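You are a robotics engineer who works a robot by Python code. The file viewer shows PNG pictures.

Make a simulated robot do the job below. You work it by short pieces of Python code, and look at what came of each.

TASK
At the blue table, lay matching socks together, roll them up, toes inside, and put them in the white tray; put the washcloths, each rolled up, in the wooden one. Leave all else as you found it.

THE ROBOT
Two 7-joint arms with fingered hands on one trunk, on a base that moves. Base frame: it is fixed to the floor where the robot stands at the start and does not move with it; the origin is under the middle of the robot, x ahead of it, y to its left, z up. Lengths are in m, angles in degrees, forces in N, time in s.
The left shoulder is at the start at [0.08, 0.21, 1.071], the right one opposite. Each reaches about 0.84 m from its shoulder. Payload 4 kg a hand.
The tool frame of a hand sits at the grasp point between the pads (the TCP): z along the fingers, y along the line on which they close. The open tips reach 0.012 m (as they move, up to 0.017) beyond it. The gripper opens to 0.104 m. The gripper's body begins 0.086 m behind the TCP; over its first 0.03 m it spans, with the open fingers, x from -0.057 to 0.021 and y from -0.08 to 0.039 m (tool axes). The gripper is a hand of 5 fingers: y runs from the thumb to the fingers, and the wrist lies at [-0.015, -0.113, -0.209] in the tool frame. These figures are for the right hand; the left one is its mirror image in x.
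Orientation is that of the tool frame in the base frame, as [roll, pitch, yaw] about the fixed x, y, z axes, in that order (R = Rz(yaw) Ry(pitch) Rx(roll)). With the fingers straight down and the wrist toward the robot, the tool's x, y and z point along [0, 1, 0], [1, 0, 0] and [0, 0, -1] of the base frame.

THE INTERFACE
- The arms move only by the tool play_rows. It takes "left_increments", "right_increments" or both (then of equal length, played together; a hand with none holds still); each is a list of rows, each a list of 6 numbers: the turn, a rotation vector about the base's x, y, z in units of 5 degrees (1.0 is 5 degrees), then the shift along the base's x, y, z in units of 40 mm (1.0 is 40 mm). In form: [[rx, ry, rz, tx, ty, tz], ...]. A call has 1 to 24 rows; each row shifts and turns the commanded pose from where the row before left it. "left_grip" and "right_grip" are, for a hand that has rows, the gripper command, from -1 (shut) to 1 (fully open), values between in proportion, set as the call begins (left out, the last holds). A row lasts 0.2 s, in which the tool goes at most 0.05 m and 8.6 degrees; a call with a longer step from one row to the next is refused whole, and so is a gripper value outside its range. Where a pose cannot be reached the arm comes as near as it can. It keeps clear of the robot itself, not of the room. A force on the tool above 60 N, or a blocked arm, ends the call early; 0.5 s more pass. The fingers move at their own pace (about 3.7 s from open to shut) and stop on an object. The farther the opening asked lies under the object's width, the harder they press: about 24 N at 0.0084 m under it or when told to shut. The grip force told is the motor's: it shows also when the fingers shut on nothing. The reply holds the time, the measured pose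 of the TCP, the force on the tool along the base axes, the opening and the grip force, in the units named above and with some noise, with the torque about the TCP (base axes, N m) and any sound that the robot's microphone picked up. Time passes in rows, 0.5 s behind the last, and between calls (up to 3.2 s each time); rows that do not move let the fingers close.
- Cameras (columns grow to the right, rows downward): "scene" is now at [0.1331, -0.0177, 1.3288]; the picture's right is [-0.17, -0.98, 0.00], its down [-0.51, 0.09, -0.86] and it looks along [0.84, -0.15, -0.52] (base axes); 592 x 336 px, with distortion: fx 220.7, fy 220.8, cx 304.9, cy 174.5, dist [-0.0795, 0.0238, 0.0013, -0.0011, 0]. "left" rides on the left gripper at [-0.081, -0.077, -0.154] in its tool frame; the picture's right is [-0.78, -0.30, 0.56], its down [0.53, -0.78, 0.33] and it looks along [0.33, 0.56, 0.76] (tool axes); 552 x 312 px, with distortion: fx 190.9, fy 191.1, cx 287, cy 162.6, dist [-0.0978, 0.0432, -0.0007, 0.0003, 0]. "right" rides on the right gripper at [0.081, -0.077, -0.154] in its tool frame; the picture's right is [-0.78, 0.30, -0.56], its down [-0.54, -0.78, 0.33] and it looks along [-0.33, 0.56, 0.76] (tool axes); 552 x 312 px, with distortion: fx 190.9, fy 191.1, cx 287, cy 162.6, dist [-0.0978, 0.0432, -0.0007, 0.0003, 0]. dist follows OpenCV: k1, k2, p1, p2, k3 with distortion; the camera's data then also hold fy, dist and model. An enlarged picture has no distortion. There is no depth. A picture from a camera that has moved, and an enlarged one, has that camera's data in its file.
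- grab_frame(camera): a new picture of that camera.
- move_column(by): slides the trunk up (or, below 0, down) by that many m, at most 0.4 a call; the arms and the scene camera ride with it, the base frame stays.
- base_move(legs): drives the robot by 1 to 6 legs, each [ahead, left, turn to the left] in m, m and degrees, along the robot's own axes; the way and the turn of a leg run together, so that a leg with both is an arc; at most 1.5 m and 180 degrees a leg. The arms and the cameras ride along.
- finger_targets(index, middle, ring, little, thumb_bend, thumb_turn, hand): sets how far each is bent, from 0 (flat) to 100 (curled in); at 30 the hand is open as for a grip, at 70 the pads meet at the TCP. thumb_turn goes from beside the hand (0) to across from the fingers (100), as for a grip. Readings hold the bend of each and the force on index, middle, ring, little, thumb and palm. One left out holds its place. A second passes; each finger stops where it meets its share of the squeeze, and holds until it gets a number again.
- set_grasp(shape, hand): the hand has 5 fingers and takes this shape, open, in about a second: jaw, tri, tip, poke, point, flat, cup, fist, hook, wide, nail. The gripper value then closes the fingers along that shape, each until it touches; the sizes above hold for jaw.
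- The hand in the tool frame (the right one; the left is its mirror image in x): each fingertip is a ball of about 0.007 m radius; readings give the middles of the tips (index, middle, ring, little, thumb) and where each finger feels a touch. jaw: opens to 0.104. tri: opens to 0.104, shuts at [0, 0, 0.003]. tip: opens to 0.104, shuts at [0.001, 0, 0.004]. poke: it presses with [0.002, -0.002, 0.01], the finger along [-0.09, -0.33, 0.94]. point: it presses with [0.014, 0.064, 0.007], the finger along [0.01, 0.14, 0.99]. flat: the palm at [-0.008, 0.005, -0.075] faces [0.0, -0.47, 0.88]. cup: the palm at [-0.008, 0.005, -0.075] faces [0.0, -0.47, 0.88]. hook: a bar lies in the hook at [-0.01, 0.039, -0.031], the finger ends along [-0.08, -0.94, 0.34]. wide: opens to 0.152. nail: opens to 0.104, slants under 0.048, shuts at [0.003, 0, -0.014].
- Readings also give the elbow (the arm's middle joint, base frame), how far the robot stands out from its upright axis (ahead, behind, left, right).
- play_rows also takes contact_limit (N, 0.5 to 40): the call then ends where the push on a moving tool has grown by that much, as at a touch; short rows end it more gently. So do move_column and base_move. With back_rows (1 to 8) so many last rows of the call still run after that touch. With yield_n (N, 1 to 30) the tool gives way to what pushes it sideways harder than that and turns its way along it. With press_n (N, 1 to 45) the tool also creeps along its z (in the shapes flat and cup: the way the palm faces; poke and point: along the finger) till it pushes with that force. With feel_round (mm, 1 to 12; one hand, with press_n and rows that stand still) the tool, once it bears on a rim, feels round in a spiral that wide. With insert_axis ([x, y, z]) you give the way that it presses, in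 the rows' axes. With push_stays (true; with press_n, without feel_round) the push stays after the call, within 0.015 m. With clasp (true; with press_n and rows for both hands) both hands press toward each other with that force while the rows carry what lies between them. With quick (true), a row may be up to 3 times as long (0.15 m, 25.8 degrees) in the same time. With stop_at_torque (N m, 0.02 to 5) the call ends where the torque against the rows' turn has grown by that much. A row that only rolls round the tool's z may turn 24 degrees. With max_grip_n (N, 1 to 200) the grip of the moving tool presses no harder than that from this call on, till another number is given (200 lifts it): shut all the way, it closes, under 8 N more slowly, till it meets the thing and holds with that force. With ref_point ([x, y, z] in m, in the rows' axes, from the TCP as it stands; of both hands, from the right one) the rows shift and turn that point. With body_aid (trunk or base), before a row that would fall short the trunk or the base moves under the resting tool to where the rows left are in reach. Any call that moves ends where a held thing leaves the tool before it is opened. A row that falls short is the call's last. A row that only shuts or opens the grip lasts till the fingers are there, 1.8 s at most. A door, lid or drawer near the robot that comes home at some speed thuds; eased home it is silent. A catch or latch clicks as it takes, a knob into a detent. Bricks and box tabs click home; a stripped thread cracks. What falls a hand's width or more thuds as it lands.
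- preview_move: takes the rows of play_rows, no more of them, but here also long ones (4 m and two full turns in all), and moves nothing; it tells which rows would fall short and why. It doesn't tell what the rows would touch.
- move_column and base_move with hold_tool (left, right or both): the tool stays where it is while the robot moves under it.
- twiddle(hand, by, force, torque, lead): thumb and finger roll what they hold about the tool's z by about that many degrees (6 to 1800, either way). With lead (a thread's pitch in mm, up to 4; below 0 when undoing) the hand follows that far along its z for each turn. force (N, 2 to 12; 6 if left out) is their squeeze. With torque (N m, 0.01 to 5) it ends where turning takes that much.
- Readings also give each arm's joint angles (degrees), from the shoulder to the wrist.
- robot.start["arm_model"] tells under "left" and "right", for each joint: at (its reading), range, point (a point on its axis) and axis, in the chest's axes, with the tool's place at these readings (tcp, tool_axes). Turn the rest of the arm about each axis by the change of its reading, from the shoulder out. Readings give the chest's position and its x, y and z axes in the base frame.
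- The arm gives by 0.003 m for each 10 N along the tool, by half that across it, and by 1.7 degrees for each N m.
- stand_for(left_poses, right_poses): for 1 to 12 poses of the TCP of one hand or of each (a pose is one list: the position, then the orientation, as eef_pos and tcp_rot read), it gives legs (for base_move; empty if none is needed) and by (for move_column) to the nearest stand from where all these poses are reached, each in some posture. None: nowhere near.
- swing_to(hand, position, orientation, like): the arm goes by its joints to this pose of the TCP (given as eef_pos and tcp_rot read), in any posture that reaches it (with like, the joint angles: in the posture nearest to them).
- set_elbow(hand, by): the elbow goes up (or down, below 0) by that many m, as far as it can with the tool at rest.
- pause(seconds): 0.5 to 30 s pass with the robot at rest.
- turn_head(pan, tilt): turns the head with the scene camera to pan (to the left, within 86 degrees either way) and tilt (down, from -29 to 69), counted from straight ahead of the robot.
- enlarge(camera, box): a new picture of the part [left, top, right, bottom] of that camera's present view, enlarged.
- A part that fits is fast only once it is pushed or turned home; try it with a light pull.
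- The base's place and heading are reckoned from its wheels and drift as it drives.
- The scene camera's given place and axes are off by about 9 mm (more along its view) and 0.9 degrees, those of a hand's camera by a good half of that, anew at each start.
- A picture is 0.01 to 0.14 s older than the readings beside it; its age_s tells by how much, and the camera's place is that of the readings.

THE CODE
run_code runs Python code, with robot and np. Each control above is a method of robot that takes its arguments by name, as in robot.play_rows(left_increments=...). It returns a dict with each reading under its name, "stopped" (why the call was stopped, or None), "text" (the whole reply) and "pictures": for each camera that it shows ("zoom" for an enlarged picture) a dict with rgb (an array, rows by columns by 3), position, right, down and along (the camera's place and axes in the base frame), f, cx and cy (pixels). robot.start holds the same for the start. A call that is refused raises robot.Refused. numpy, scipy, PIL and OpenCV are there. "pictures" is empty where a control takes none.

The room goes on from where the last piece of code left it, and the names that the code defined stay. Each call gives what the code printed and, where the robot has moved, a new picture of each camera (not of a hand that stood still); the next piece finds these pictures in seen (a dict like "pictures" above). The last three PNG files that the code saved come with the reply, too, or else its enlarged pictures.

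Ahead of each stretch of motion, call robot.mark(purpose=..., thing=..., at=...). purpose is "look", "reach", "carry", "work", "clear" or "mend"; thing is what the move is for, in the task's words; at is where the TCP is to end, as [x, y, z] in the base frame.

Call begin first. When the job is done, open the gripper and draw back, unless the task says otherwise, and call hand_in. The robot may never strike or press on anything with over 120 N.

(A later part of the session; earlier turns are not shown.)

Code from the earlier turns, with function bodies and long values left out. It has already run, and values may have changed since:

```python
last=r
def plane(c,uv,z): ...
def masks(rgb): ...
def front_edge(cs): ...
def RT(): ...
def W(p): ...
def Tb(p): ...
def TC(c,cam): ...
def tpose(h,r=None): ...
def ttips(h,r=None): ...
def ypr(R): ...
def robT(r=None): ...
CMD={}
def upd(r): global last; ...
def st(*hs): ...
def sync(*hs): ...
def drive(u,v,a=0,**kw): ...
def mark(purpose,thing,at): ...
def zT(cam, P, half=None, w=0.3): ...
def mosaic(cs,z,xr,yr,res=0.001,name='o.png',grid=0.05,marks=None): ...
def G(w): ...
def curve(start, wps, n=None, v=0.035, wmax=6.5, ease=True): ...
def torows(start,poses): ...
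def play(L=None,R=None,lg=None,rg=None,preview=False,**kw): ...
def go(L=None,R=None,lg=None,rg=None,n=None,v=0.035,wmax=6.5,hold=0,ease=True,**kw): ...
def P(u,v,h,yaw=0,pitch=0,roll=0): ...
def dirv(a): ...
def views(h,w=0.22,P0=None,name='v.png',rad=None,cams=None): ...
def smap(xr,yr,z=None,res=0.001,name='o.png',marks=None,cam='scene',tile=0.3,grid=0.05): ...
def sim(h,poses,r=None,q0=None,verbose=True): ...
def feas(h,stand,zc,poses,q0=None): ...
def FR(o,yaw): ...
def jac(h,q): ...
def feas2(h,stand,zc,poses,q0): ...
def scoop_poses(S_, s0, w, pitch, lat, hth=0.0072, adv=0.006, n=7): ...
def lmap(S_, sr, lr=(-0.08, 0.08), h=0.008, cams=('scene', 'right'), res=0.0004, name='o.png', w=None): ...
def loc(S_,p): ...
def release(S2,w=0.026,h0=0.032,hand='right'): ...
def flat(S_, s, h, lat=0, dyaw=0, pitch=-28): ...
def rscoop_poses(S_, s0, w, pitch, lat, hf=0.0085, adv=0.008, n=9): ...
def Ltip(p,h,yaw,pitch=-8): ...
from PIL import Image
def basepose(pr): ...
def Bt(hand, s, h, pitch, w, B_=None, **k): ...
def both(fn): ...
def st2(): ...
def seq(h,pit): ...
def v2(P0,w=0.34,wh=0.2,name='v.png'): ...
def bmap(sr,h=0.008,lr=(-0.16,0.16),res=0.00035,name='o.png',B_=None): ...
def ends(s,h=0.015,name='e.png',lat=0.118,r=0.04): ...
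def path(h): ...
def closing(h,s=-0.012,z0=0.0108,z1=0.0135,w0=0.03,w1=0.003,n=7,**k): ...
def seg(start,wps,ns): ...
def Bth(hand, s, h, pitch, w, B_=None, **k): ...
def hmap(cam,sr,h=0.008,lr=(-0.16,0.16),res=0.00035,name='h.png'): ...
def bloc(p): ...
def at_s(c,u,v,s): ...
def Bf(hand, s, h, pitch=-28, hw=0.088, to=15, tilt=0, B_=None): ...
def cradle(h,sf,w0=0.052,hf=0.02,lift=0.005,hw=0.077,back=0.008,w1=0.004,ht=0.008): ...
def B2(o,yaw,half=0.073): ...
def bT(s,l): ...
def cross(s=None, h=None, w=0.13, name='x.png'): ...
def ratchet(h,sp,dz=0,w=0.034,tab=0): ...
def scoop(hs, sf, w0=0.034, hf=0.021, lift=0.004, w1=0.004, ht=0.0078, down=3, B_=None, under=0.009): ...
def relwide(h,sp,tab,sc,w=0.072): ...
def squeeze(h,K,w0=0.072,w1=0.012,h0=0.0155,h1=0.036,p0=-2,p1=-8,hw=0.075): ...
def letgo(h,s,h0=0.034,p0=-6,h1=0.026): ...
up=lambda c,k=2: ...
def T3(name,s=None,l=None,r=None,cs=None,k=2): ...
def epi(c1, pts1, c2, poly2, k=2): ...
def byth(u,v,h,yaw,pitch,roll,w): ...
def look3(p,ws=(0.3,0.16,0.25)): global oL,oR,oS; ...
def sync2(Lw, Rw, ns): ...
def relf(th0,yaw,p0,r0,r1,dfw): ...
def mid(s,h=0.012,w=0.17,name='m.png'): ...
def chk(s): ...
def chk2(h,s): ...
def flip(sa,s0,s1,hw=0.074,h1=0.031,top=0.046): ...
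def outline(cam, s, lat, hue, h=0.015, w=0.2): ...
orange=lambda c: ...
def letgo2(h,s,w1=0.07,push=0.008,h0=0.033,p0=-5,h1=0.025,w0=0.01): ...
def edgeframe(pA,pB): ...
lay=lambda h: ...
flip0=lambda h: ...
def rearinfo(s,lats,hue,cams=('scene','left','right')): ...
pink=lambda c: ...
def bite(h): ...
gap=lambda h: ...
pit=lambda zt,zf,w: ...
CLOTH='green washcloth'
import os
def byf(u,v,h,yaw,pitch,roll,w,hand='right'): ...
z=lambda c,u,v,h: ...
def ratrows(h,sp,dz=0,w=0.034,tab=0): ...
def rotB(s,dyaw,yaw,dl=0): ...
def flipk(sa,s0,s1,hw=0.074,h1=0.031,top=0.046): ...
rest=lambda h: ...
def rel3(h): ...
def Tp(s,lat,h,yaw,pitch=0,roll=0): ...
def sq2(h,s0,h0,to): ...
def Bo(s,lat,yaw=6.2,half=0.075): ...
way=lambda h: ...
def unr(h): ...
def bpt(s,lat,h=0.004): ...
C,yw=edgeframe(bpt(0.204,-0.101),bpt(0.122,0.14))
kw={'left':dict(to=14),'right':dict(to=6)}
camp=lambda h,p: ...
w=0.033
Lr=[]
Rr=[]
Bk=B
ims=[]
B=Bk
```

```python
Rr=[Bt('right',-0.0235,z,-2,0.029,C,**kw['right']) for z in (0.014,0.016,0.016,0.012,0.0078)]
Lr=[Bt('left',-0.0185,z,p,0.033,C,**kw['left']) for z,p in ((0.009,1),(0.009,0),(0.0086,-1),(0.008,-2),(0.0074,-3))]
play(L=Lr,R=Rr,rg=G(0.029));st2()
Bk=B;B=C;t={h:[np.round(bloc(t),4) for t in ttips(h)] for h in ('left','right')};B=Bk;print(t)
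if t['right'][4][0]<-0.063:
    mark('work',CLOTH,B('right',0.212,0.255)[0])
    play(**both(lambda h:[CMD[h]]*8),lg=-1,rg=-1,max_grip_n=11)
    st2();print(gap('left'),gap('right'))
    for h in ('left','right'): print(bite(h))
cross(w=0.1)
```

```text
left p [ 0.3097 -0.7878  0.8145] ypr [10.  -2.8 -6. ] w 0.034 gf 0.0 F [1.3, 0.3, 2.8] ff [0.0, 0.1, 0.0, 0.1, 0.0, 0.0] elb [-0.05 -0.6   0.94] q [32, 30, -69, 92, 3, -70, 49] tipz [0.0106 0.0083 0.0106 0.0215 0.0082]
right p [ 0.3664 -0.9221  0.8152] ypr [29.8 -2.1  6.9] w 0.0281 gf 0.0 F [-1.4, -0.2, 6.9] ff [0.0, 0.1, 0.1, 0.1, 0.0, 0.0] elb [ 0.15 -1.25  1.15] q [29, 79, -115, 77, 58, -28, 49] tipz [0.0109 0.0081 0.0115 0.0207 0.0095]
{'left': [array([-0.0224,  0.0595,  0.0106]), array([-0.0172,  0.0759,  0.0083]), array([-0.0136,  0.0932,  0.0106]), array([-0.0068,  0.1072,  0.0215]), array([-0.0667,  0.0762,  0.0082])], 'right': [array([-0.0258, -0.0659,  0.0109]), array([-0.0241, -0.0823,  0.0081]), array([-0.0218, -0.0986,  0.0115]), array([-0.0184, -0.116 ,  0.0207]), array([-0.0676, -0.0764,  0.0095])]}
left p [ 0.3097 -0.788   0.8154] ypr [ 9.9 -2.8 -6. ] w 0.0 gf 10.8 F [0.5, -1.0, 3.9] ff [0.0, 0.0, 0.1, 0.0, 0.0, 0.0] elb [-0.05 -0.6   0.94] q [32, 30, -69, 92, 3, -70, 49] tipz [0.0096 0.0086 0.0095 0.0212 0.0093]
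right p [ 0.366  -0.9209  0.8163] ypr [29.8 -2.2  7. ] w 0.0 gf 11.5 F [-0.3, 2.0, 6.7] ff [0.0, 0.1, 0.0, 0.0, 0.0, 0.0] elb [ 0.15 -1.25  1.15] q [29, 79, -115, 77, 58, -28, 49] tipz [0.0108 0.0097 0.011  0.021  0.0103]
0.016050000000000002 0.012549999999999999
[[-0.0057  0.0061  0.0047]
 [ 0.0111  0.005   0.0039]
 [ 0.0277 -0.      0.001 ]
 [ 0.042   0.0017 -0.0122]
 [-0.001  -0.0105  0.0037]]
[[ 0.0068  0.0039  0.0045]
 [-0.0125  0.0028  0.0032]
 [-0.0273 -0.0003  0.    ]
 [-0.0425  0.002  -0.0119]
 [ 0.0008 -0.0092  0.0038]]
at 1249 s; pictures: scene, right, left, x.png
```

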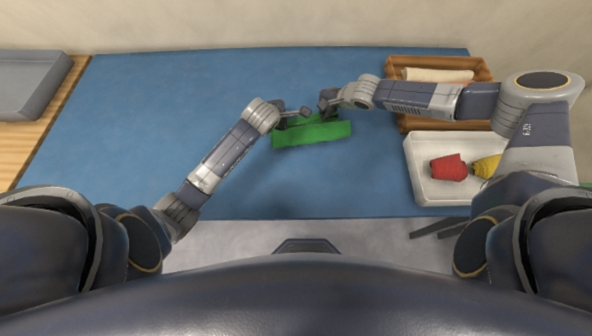

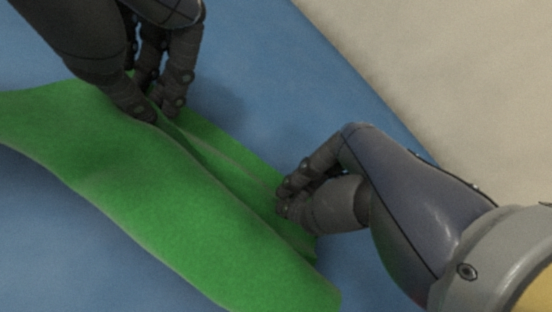

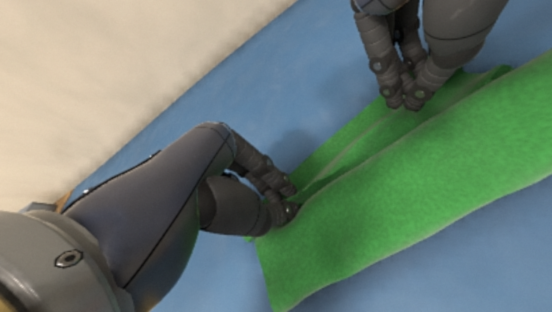

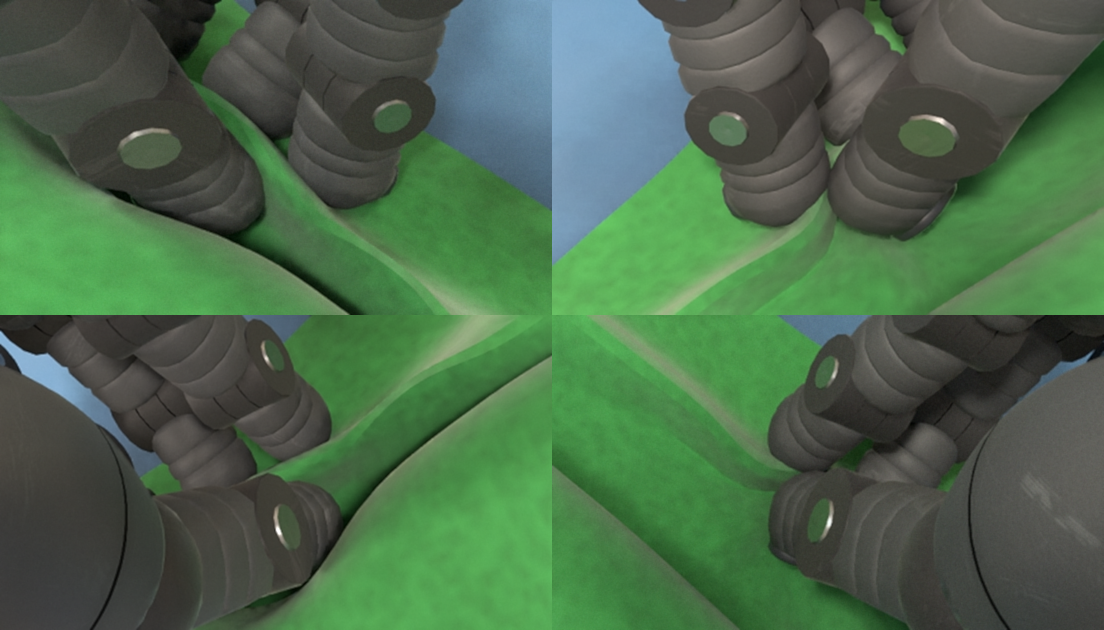

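```python
Bk=B;B=C
for h in ('left','right'): print([np.round(bloc(t),4) for t in ttips(h)])
ims=[]
for cam_ in ('left','right'):
    hmap(cam_,(-0.12,0.02),0.004,(-0.17,0.17),res=0.00035,name='t.png');ims.append(np.array(Image.open('t.png'))[...,:3])
Image.fromarray(np.vstack(ims)).save('h.png');os.remove('t.png');bmap((-0.16,0.05),0.004,(-0.18,0.18),res=0.0004)
Image.fromarray(up(zT('scene',C('right',-0.045,0.008,hw=0.11)[0],w=0.1))).save('e.png');B=Bk
```

```text
[array([-0.039 ,  0.0638,  0.0096]), array([-0.0359,  0.0803,  0.0086]), array([-0.0367,  0.0979,  0.0095]), array([-0.0318,  0.1127,  0.0212]), array([-0.0539,  0.0725,  0.0093])]
[array([-0.0428, -0.0654,  0.0108]), array([-0.0419, -0.0847,  0.0097]), array([-0.0435, -0.1   ,  0.011 ]), array([-0.0399, -0.1163,  0.021 ]), array([-0.0552, -0.0727,  0.0103])]
at 1249 s; pictures: h.png, o.png, e.png
```

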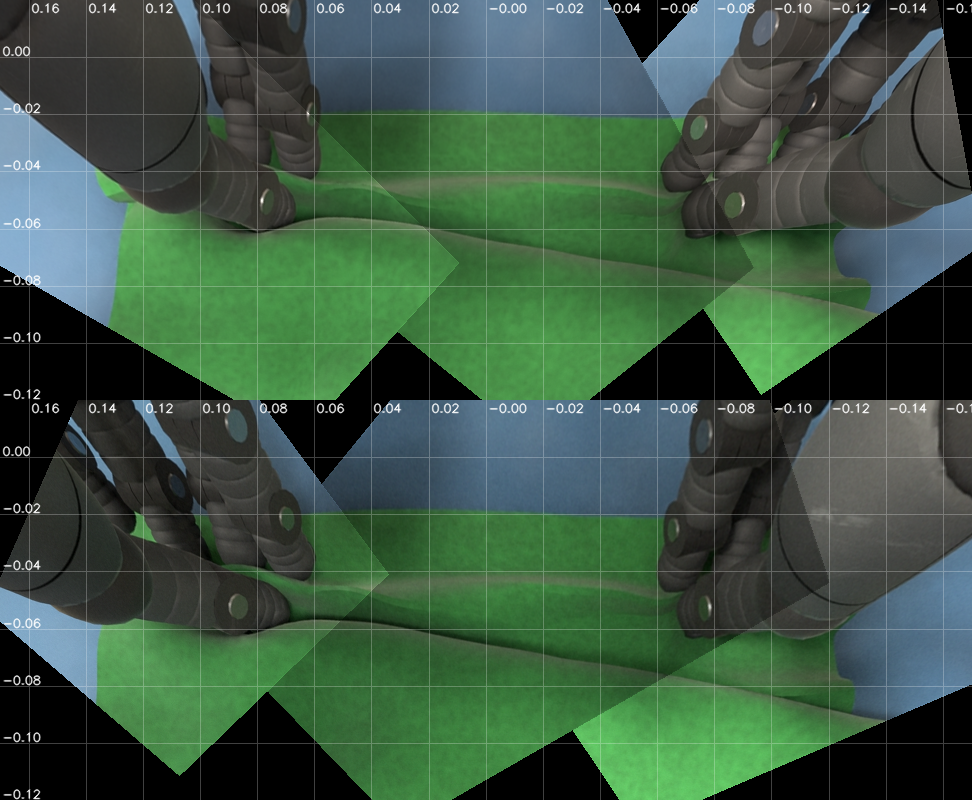

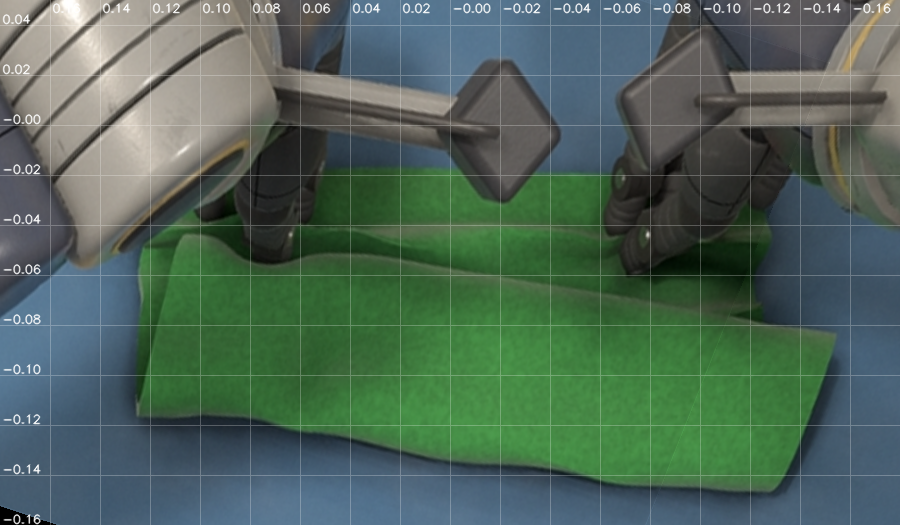

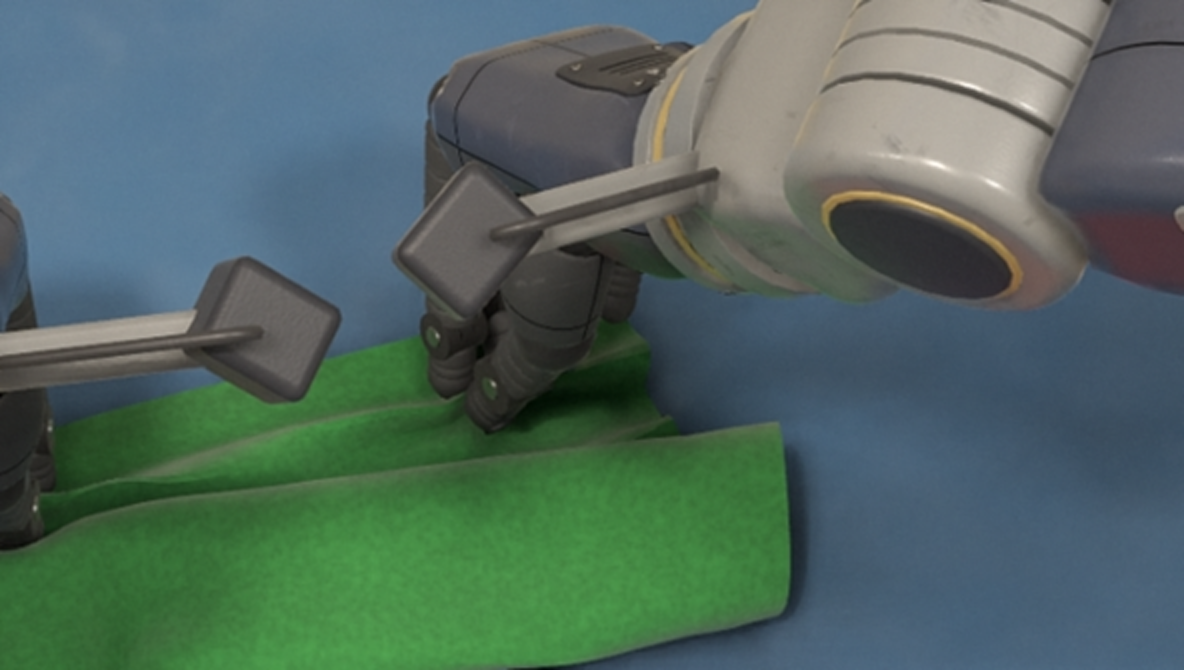

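```python
mark('mend',CLOTH,CMD['right'][0])
w=0.031;rows=[]
for i,z in enumerate((0.013,0.017,0.019,0.019,0.019,0.018),1):
    ww=min(w,0.0056*(i-0.3));rows.append(Bt('right',-0.041+0.007*i/6,z,-2,ww,C,**kw['right']))
rows+=[Bt('right',-0.034,0.013,-3,w,C,**kw['right']),Bt('right',-0.034,0.0082,-4.5,w,C,**kw['right'])]
play(R=rows,rg=G(w));st('right')
Bk=B;B=C;print([np.round(bloc(t),4) for t in ttips('right')]);hmap('right',(-0.12,0.02),0.004,(-0.17,0.17),res=0.00035);B=Bk;cross(w=0.11)
```

```text
right p [ 0.3547 -0.9264  0.8159] ypr [29.7 -4.4  6.9] w 0.0314 gf 0.0 F [-1.8, -2.0, 8.1] ff [0.1, 0.0, 0.0, 0.1, 0.0, 0.0] elb [ 0.14 -1.27  1.14] q [33, 76, -114, 81, 48, -28, 54] tipz [0.0122 0.011  0.0131 0.0223 0.0098]
[array([-0.0372, -0.0649,  0.0122]), array([-0.0357, -0.0812,  0.011 ]), array([-0.0328, -0.0988,  0.0131]), array([-0.0301, -0.1157,  0.0223]), array([-0.0819, -0.0758,  0.0098])]
at 1251 s; pictures: scene, right, h.png, x.png
```

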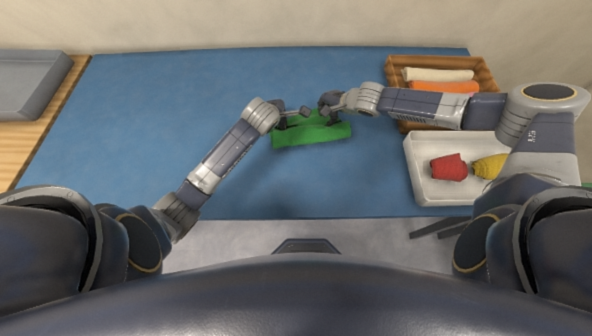

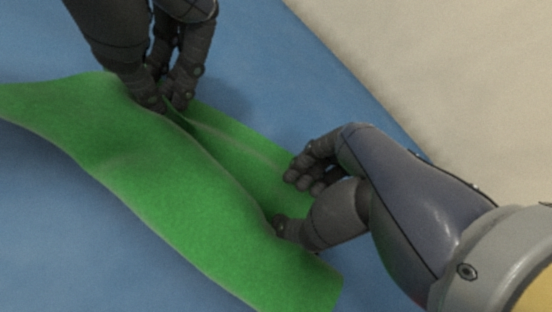

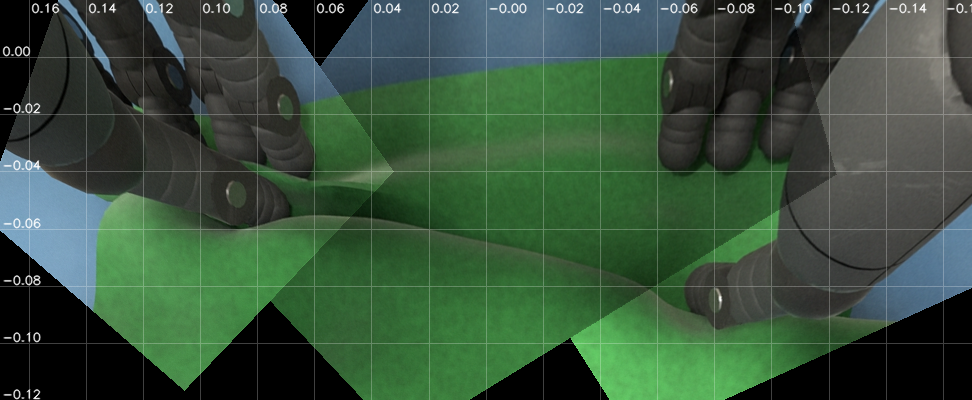

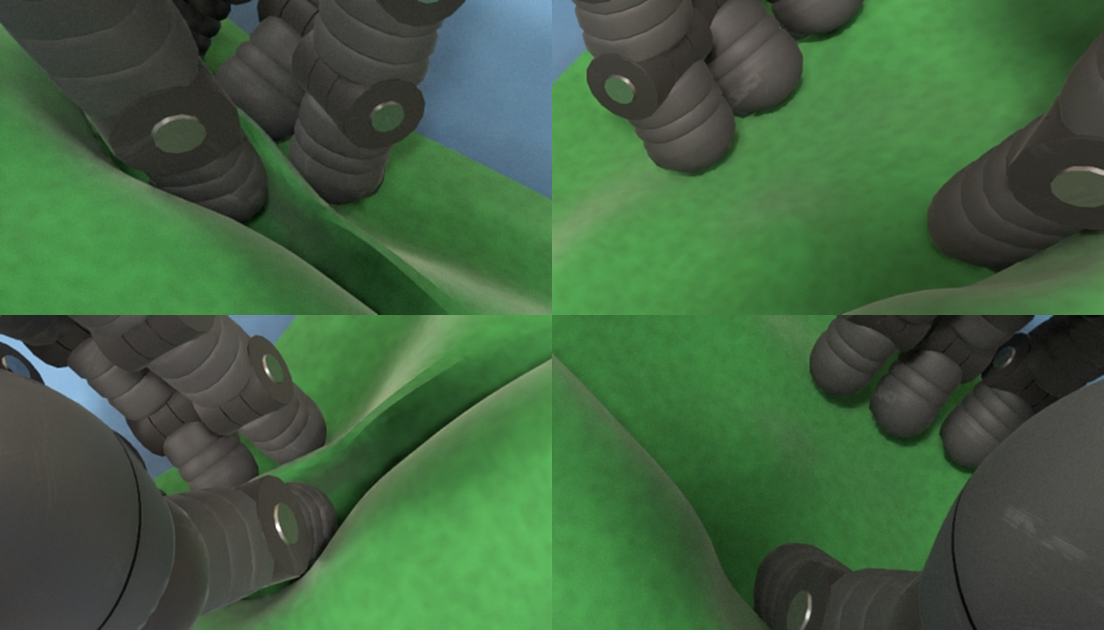

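```python
w=0.036
rows=[Bt('right',s,z,p,ww,C,**kw['right']) for s,z,p,ww in ((-0.033,0.0135,-3,0.033),(-0.026,0.017,-2,w),(-0.018,0.016,-2,w),(-0.0145,0.011,-2,w),(-0.0145,0.0072,-2.3,w))]
play(R=rows,rg=G(w));st('right')
Bk=B;B=C;print([np.round(bloc(t),4) for t in ttips('right')]);B=Bk
mark('work',CLOTH,B('right',0.212,0.255)[0])
p0,R0_=CMD['right'];rows=[]
for i in range(1,10):
    g=min(1,i/7);rows.append((p0-[0,0,0.0004*g],C('right',0,0,-2.3-3*g,**kw['right'])[1]))
play(R=rows,rg=-1,max_grip_n=11)
st2();print(gap('left'),gap('right'));print(bite('right'));cross(w=0.1)
```

```text
right p [ 0.3706 -0.9199  0.8152] ypr [29.8 -2.2  6.8] w 0.0361 gf 0.0 F [-0.9, -0.7, 6.4] ff [0.1, 0.0, 0.0, 0.1, 0.0, 0.0] elb [ 0.15 -1.25  1.16] q [28, 80, -116, 76, 59, -27, 49] tipz [0.0113 0.0087 0.0107 0.0209 0.0094]
[array([-0.0175, -0.0651,  0.0113]), array([-0.015 , -0.0822,  0.0087]), array([-0.012 , -0.0991,  0.0107]), array([-0.0107, -0.1151,  0.0209]), array([-0.0673, -0.0766,  0.0094])]
left p [ 0.3096 -0.7878  0.8154] ypr [10.  -2.8 -6. ] w 0.0 gf 10.9 F [0.6, -0.7, 3.7] ff [0.1, 0.1, 0.0, 0.1, 0.0, 0.1] elb [-0.05 -0.6   0.94] q [32, 30, -69, 92, 4, -70, 49] tipz [0.0096 0.0086 0.0095 0.0212 0.0093]
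right p [ 0.3712 -0.9189  0.8159] ypr [30.1 -5.3  6.7] w 0.0 gf 10.4 F [-0.8, -1.3, 7.6] ff [0.0, 0.1, 0.0, 0.0, 0.0, 0.1] elb [ 0.15 -1.26  1.14] q [30, 77, -114, 77, 50, -26, 53] tipz [0.0121 0.0089 0.0094 0.021  0.01  ]
0.016050000000000002 0.0182
[[ 0.0056  0.0017  0.0026]
 [-0.0107  0.0039  0.0042]
 [-0.0278 -0.0005  0.0012]
 [-0.0434  0.0017 -0.0121]
 [ 0.0007 -0.0154  0.0026]]
at 1254 s; pictures: scene, right, x.png
```

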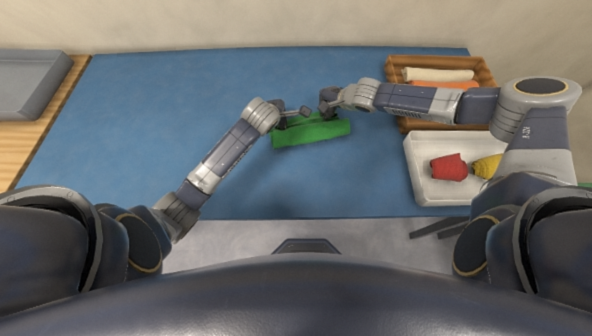

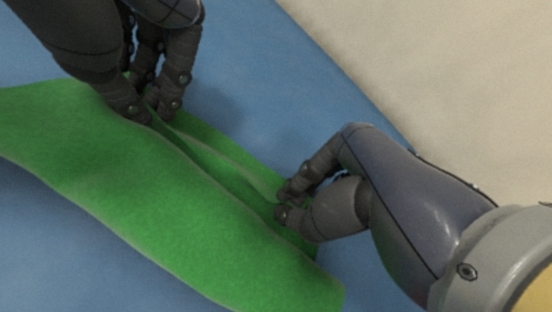

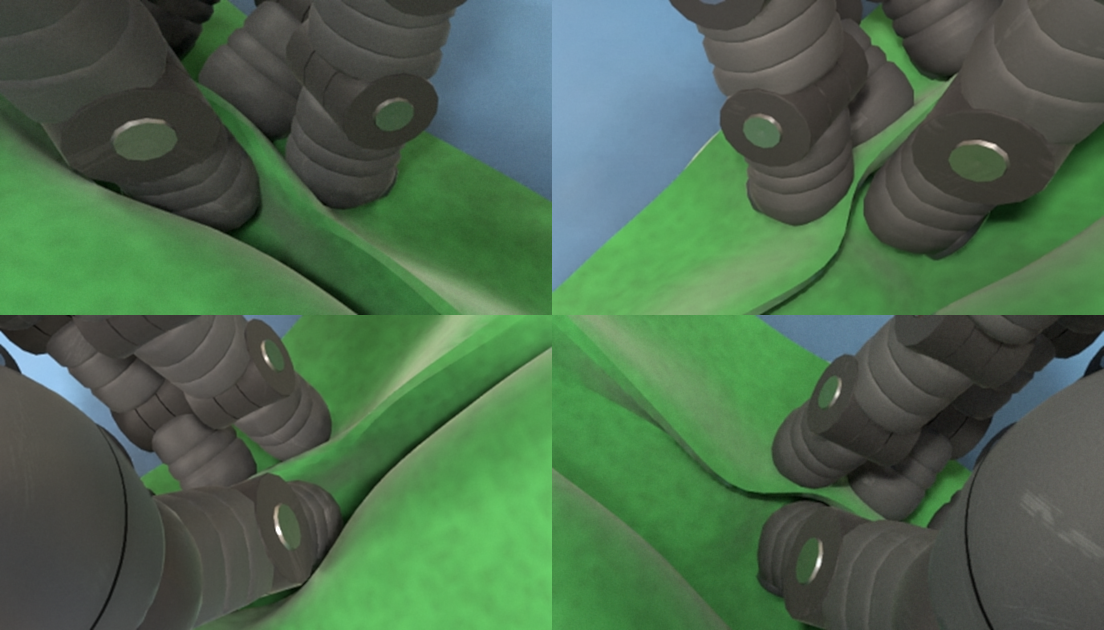

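```python
oC=(C('left',-0.043,0)[0]+C('right',-0.043,0)[0])/2
M=B2((oC[0]+0.03,oC[1]-0.002),15)
way=lambda h:[(CMD[h][0]+[0,0,0.008],CMD[h][1]),C(h,-0.042,0.06,-2,**kw[h]),M(h,0,0.165,0),B(h,0.212,0.255,0)]
k=sync2(way('left'),way('right'),[2,3,5,6]);r=play(**k,preview=True)
if 'every row is in reach' in r['text']:
    play(L=k['L'][:5],R=k['R'][:5],max_grip_n=10);print(gap('left'),gap('right'))
    if min(gap('left'),gap('right'))>0.0152:
        play(L=k['L'][5:],R=k['R'][5:])
    st2();print(gap('left'),gap('right'))
    look3((tpose('left')[0]+tpose('right')[0])/2-[0,0,0.08],(0.5,0.36,0.36))
```

```text
every row is in reach
left fingertips at the last pose, as now bent (base frame): [[1.146, -0.768, 1.054], [1.144, -0.751, 1.053], [1.137, -0.735, 1.054], [1.138, -0.719, 1.065], [1.128, -0.764, 1.054]]
right fingertips at the last pose, as now bent (base frame): [[1.172, -0.897, 1.054], [1.18, -0.912, 1.051], [1.185, -0.929, 1.052], [1.193, -0.943, 1.063], [1.159, -0.908, 1.053]]
0.016050000000000002 0.016900000000000002
left p [ 0.4232 -0.7789  1.0583] ypr [-4.6 -0.1 -6.8] w 0.0 gf 10.0 F [-0.9, -1.5, 0.1] ff [0.0, 0.1, 0.0, 0.0, 0.1, 0.0] elb [ 0.1  -0.59  1.09] q [15, 72, -44, 70, 41, -86, 26] tipz [0.2523 0.2511 0.252  0.2634 0.2515]
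right p [ 0.4347 -0.9242  1.0559] ypr [15.2  0.1  7. ] w 0.0 gf 10.1 F [-1.4, 1.2, 0.6] ff [0.0, 0.0, 0.1, 0.1, 0.1, 0.0] elb [ 0.15 -1.23  1.29] q [25, 107, -100, 70, 90, -53, 43] tipz [0.2507 0.2494 0.2493 0.2606 0.2501]
0.016050000000000002 0.01645
at 1262 s; pictures: scene, right, left, e.png, l.png, r.png
```

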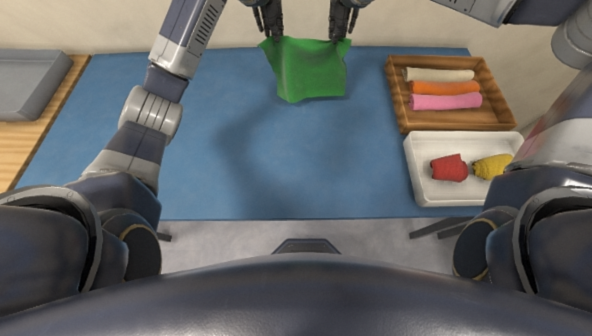

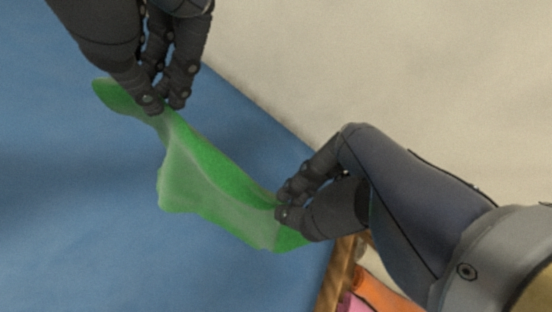

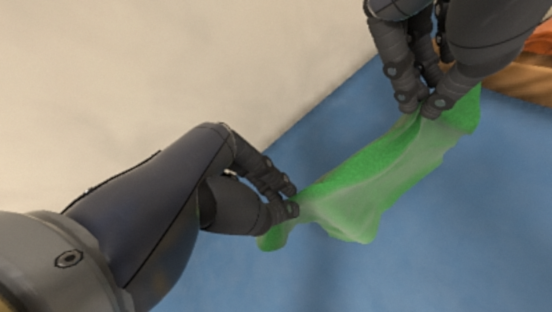

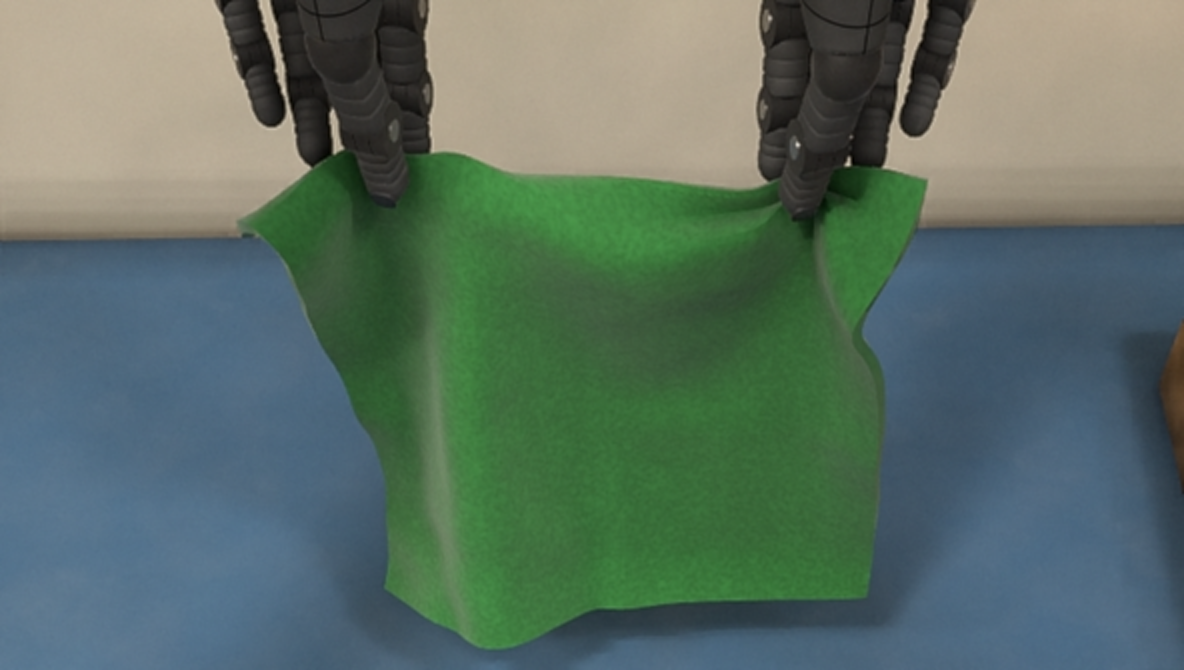

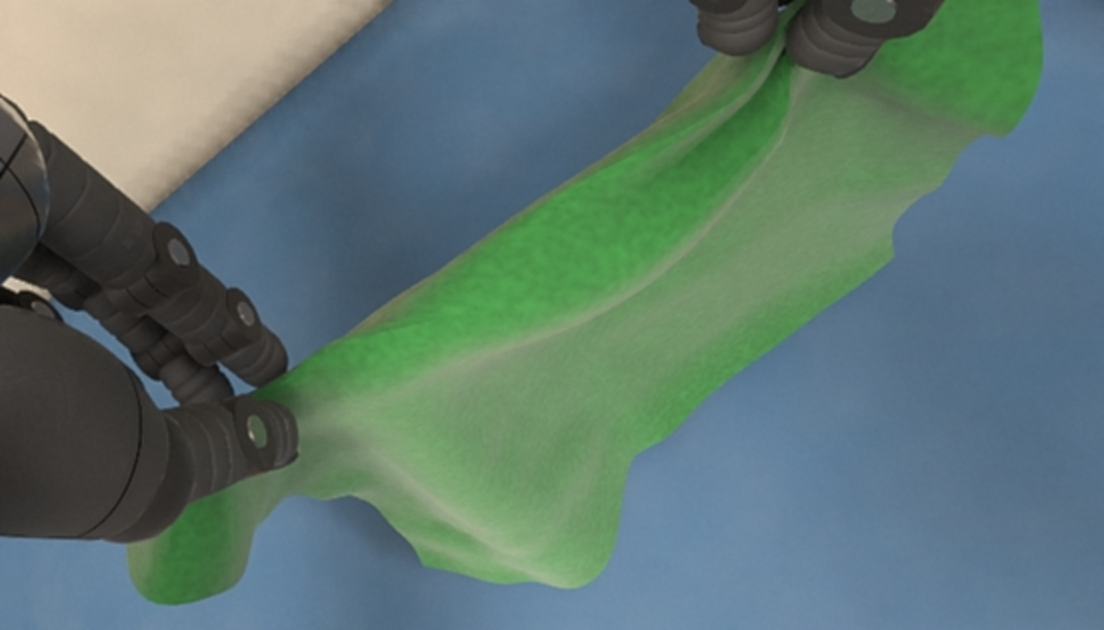

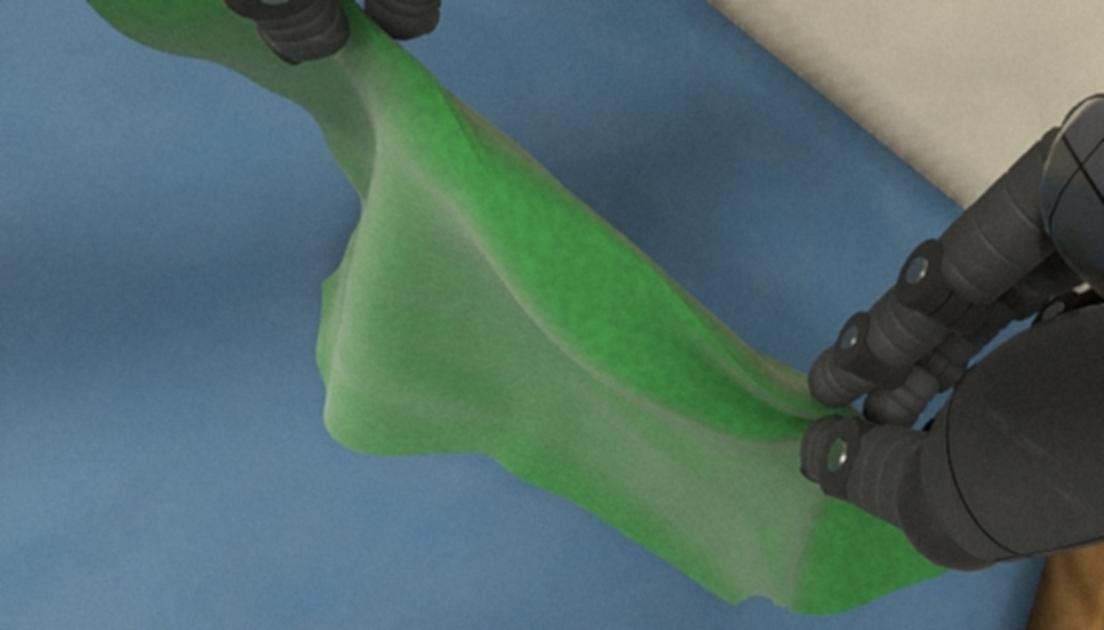

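```python
lay2=lambda h:[B(h,0.216,0.226,0,hw=0.074),B(h,0.175,0.188,0,hw=0.075),B(h,0.095,0.125,4,hw=0.075),B(h,0.036,0.068,16,hw=0.075)]
k=sync2(lay2('left'),lay2('right'),[2,2,4,4]);r=play(**k,preview=True)
if 'every row is in reach' in r['text']:
    mark('work',CLOTH,B('right',0.069,0.028)[0]);play(**k);st2();print(gap('left'),gap('right'))
    bmap((-0.02,0.26),0.004,(-0.18,0.18),res=0.0005);cross(0.08,0.03,w=0.3)
```

```text
every row is in reach
left fingertips at the last pose, as now bent (base frame): [[0.973, -0.808, 0.866], [0.97, -0.792, 0.864], [0.963, -0.775, 0.865], [0.965, -0.759, 0.874], [0.956, -0.806, 0.869]]
right fingertips at the last pose, as now bent (base frame): [[1.001, -0.941, 0.866], [1.008, -0.958, 0.864], [1.011, -0.974, 0.863], [1.021, -0.988, 0.872], [0.989, -0.952, 0.869]]
left p [ 0.246  -0.7933  0.871 ] ypr [ -1.4  15.6 -10.6] w 0.0 gf 9.9 F [0.1, -0.4, 0.4] ff [0.1, 0.0, 0.0, 0.0, 0.0, 0.0] elb [-0.03 -0.58  0.95] q [31, 37, -59, 98, 31, -92, 36] tipz [0.0639 0.062  0.0631 0.0727 0.0681]
right p [ 0.2598 -0.9418  0.869 ] ypr [11.8 15.7 11. ] w 0.0 gf 10.1 F [-1.2, 0.4, 1.8] ff [0.0, 0.1, 0.0, 0.1, 0.0, 0.0] elb [ 0.15 -1.27  1.23] q [32, 94, -116, 98, 70, -46, 76] tipz [0.0642 0.0613 0.0609 0.07   0.0674]
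0.01765 0.01705
at 1265 s; pictures: scene, right, left, o.png, x.png
```

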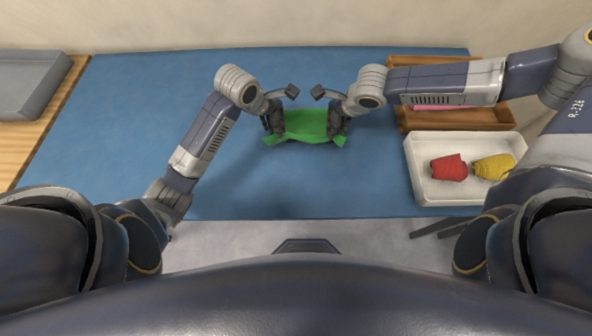

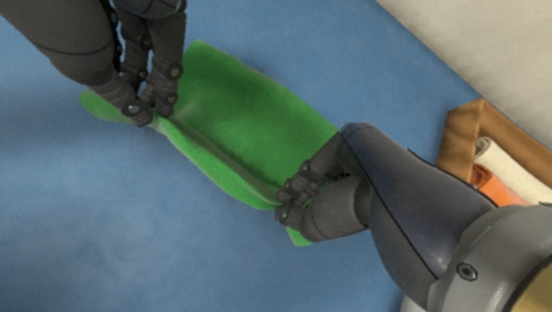

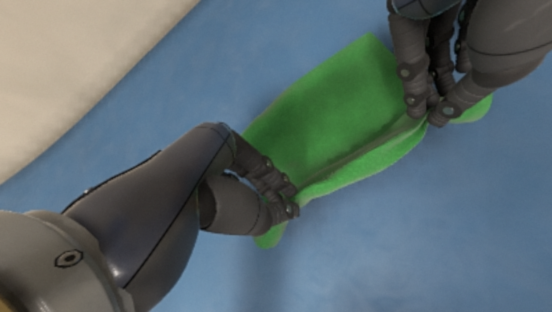

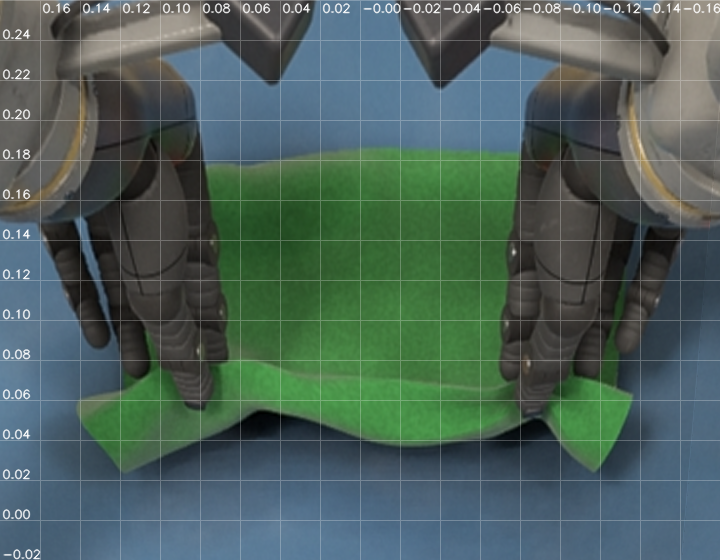

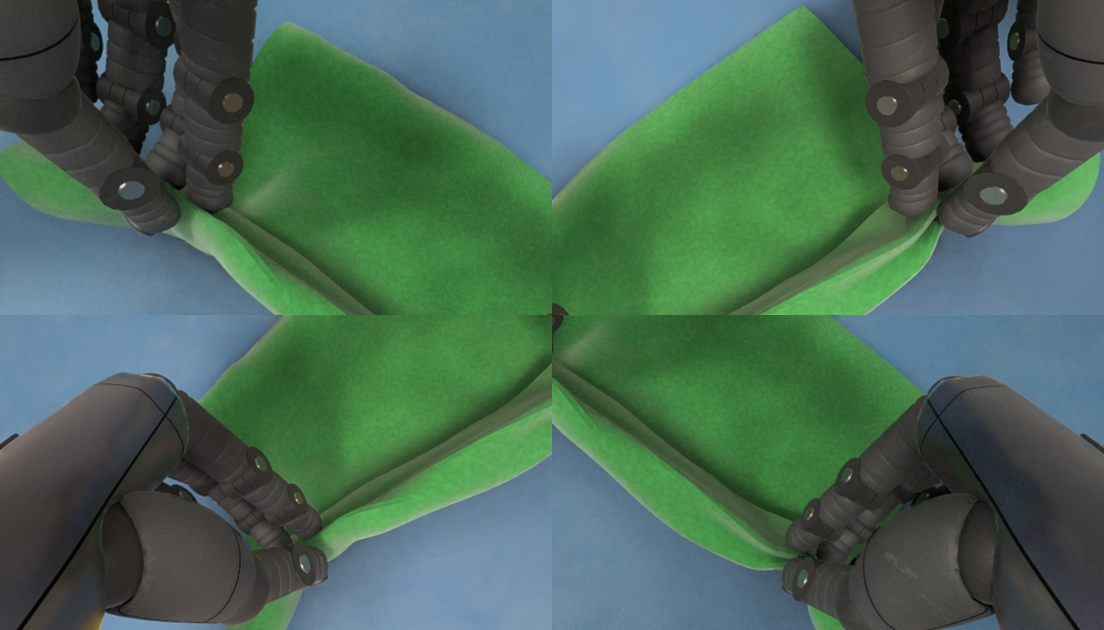

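```python
ims=[]
for cam_ in ('left','right'):
    hmap(cam_,(0.03,0.22),0.004,(-0.17,0.17),res=0.00035,name='t.png');ims.append(np.array(Image.open('t.png'))[...,:3])
Image.fromarray(np.vstack(ims)).save('h.png');os.remove('t.png')
Image.fromarray(up(zT('right',B('left',0.15,0.005,hw=0.09)[0],w=0.14))).save('r.png')
Image.fromarray(up(zT('scene',B('left',0.1,0.005,hw=0.11)[0],w=0.16))).save('e.png')
```

```text
at 1265 s; pictures: h.png, r.png, e.png
```

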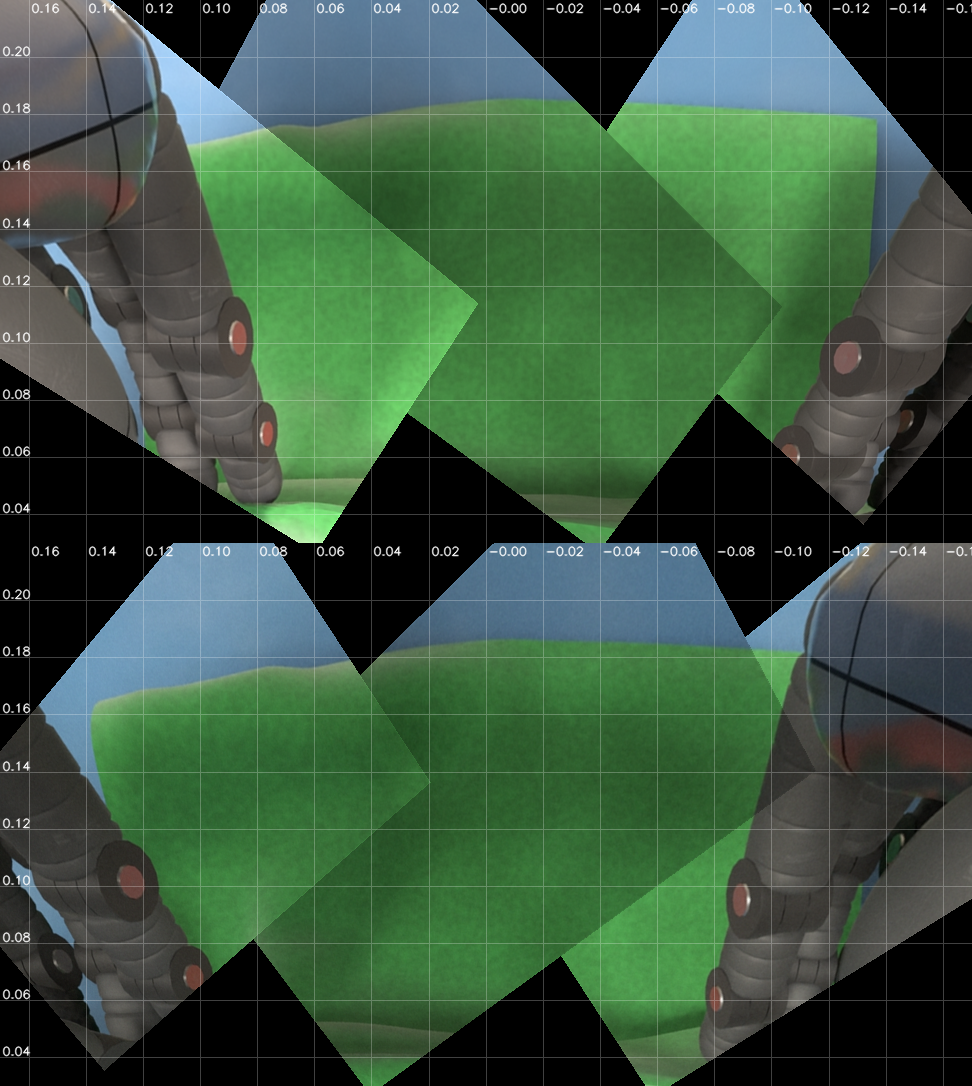

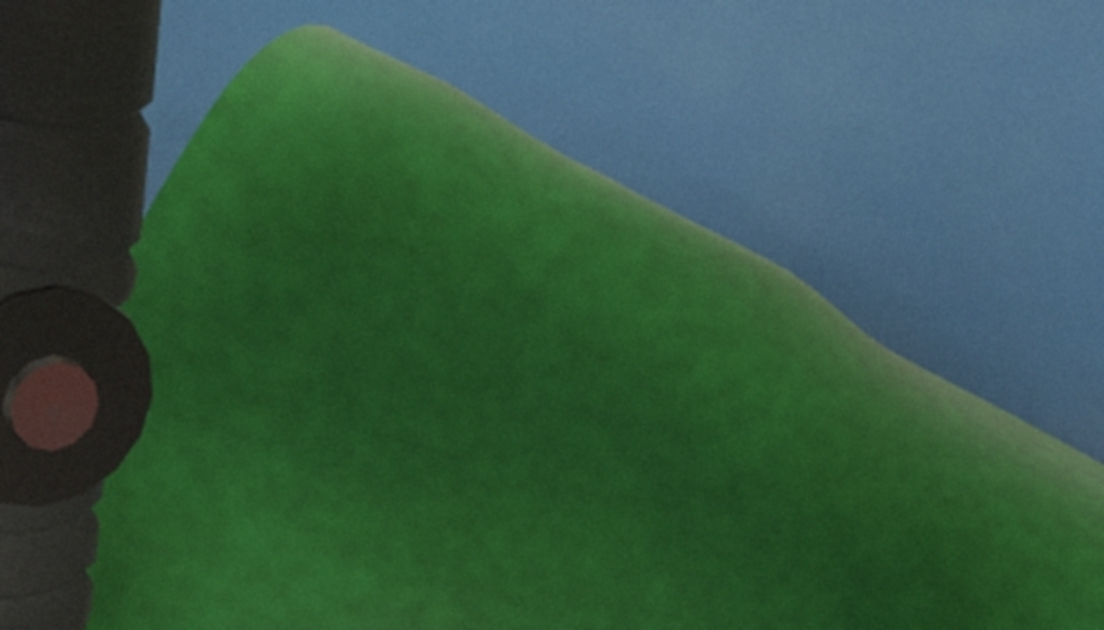

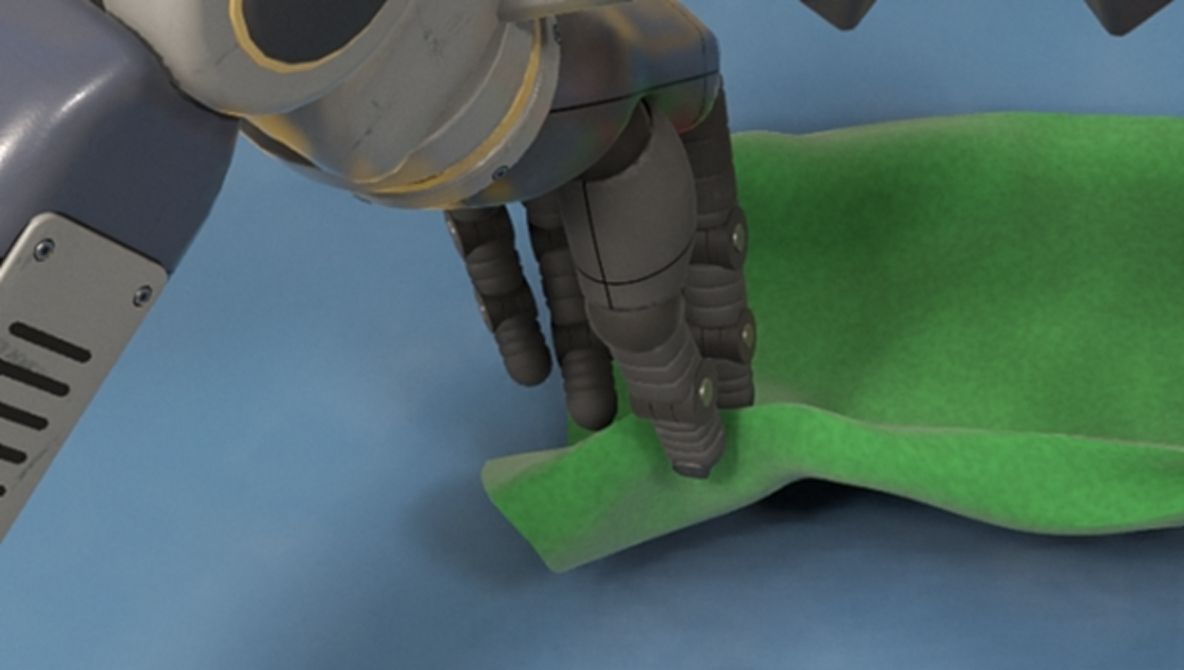

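```python
up_=lambda h:[B(h,0.1,0.14,4,hw=0.075),B(h,0.2,0.228,0,hw=0.075),B(h,0.238,0.245,0,hw=0.075)]
dn=lambda h:[B(h,0.236,0.222,0,hw=0.075),B(h,0.215,0.2,0,hw=0.075),B(h,0.165,0.187,0,hw=0.075),B(h,0.092,0.126,4,hw=0.075),B(h,0.036,0.068,16,hw=0.075)]
k=sync2(up_('left')+dn('left'),up_('right')+dn('right'),[3,4,3,2,2,3,4,4]);r=play(**k,preview=True)
if 'every row is in reach' in r['text']:
    mark('mend',CLOTH,B('right',0.036,0.068)[0])
    play(L=k['L'][:10],R=k['R'][:10]);print(gap('left'),gap('right'))
    look3(B('left',0.235,0.12,hw=0)[0],(0.5,0.36,0.36));os.remove('r.png')
```

```text
every row is in reach
left fingertips at the last pose, as now bent (base frame): [[0.973, -0.808, 0.866], [0.97, -0.792, 0.864], [0.963, -0.775, 0.865], [0.965, -0.759, 0.874], [0.955, -0.806, 0.87]]
right fingertips at the last pose, as now bent (base frame): [[1.001, -0.941, 0.867], [1.008, -0.958, 0.864], [1.011, -0.974, 0.863], [1.021, -0.988, 0.872], [0.988, -0.952, 0.87]]
0.016550000000000002 0.01675
at 1270 s; pictures: scene, right, left, e.png, l.png
```

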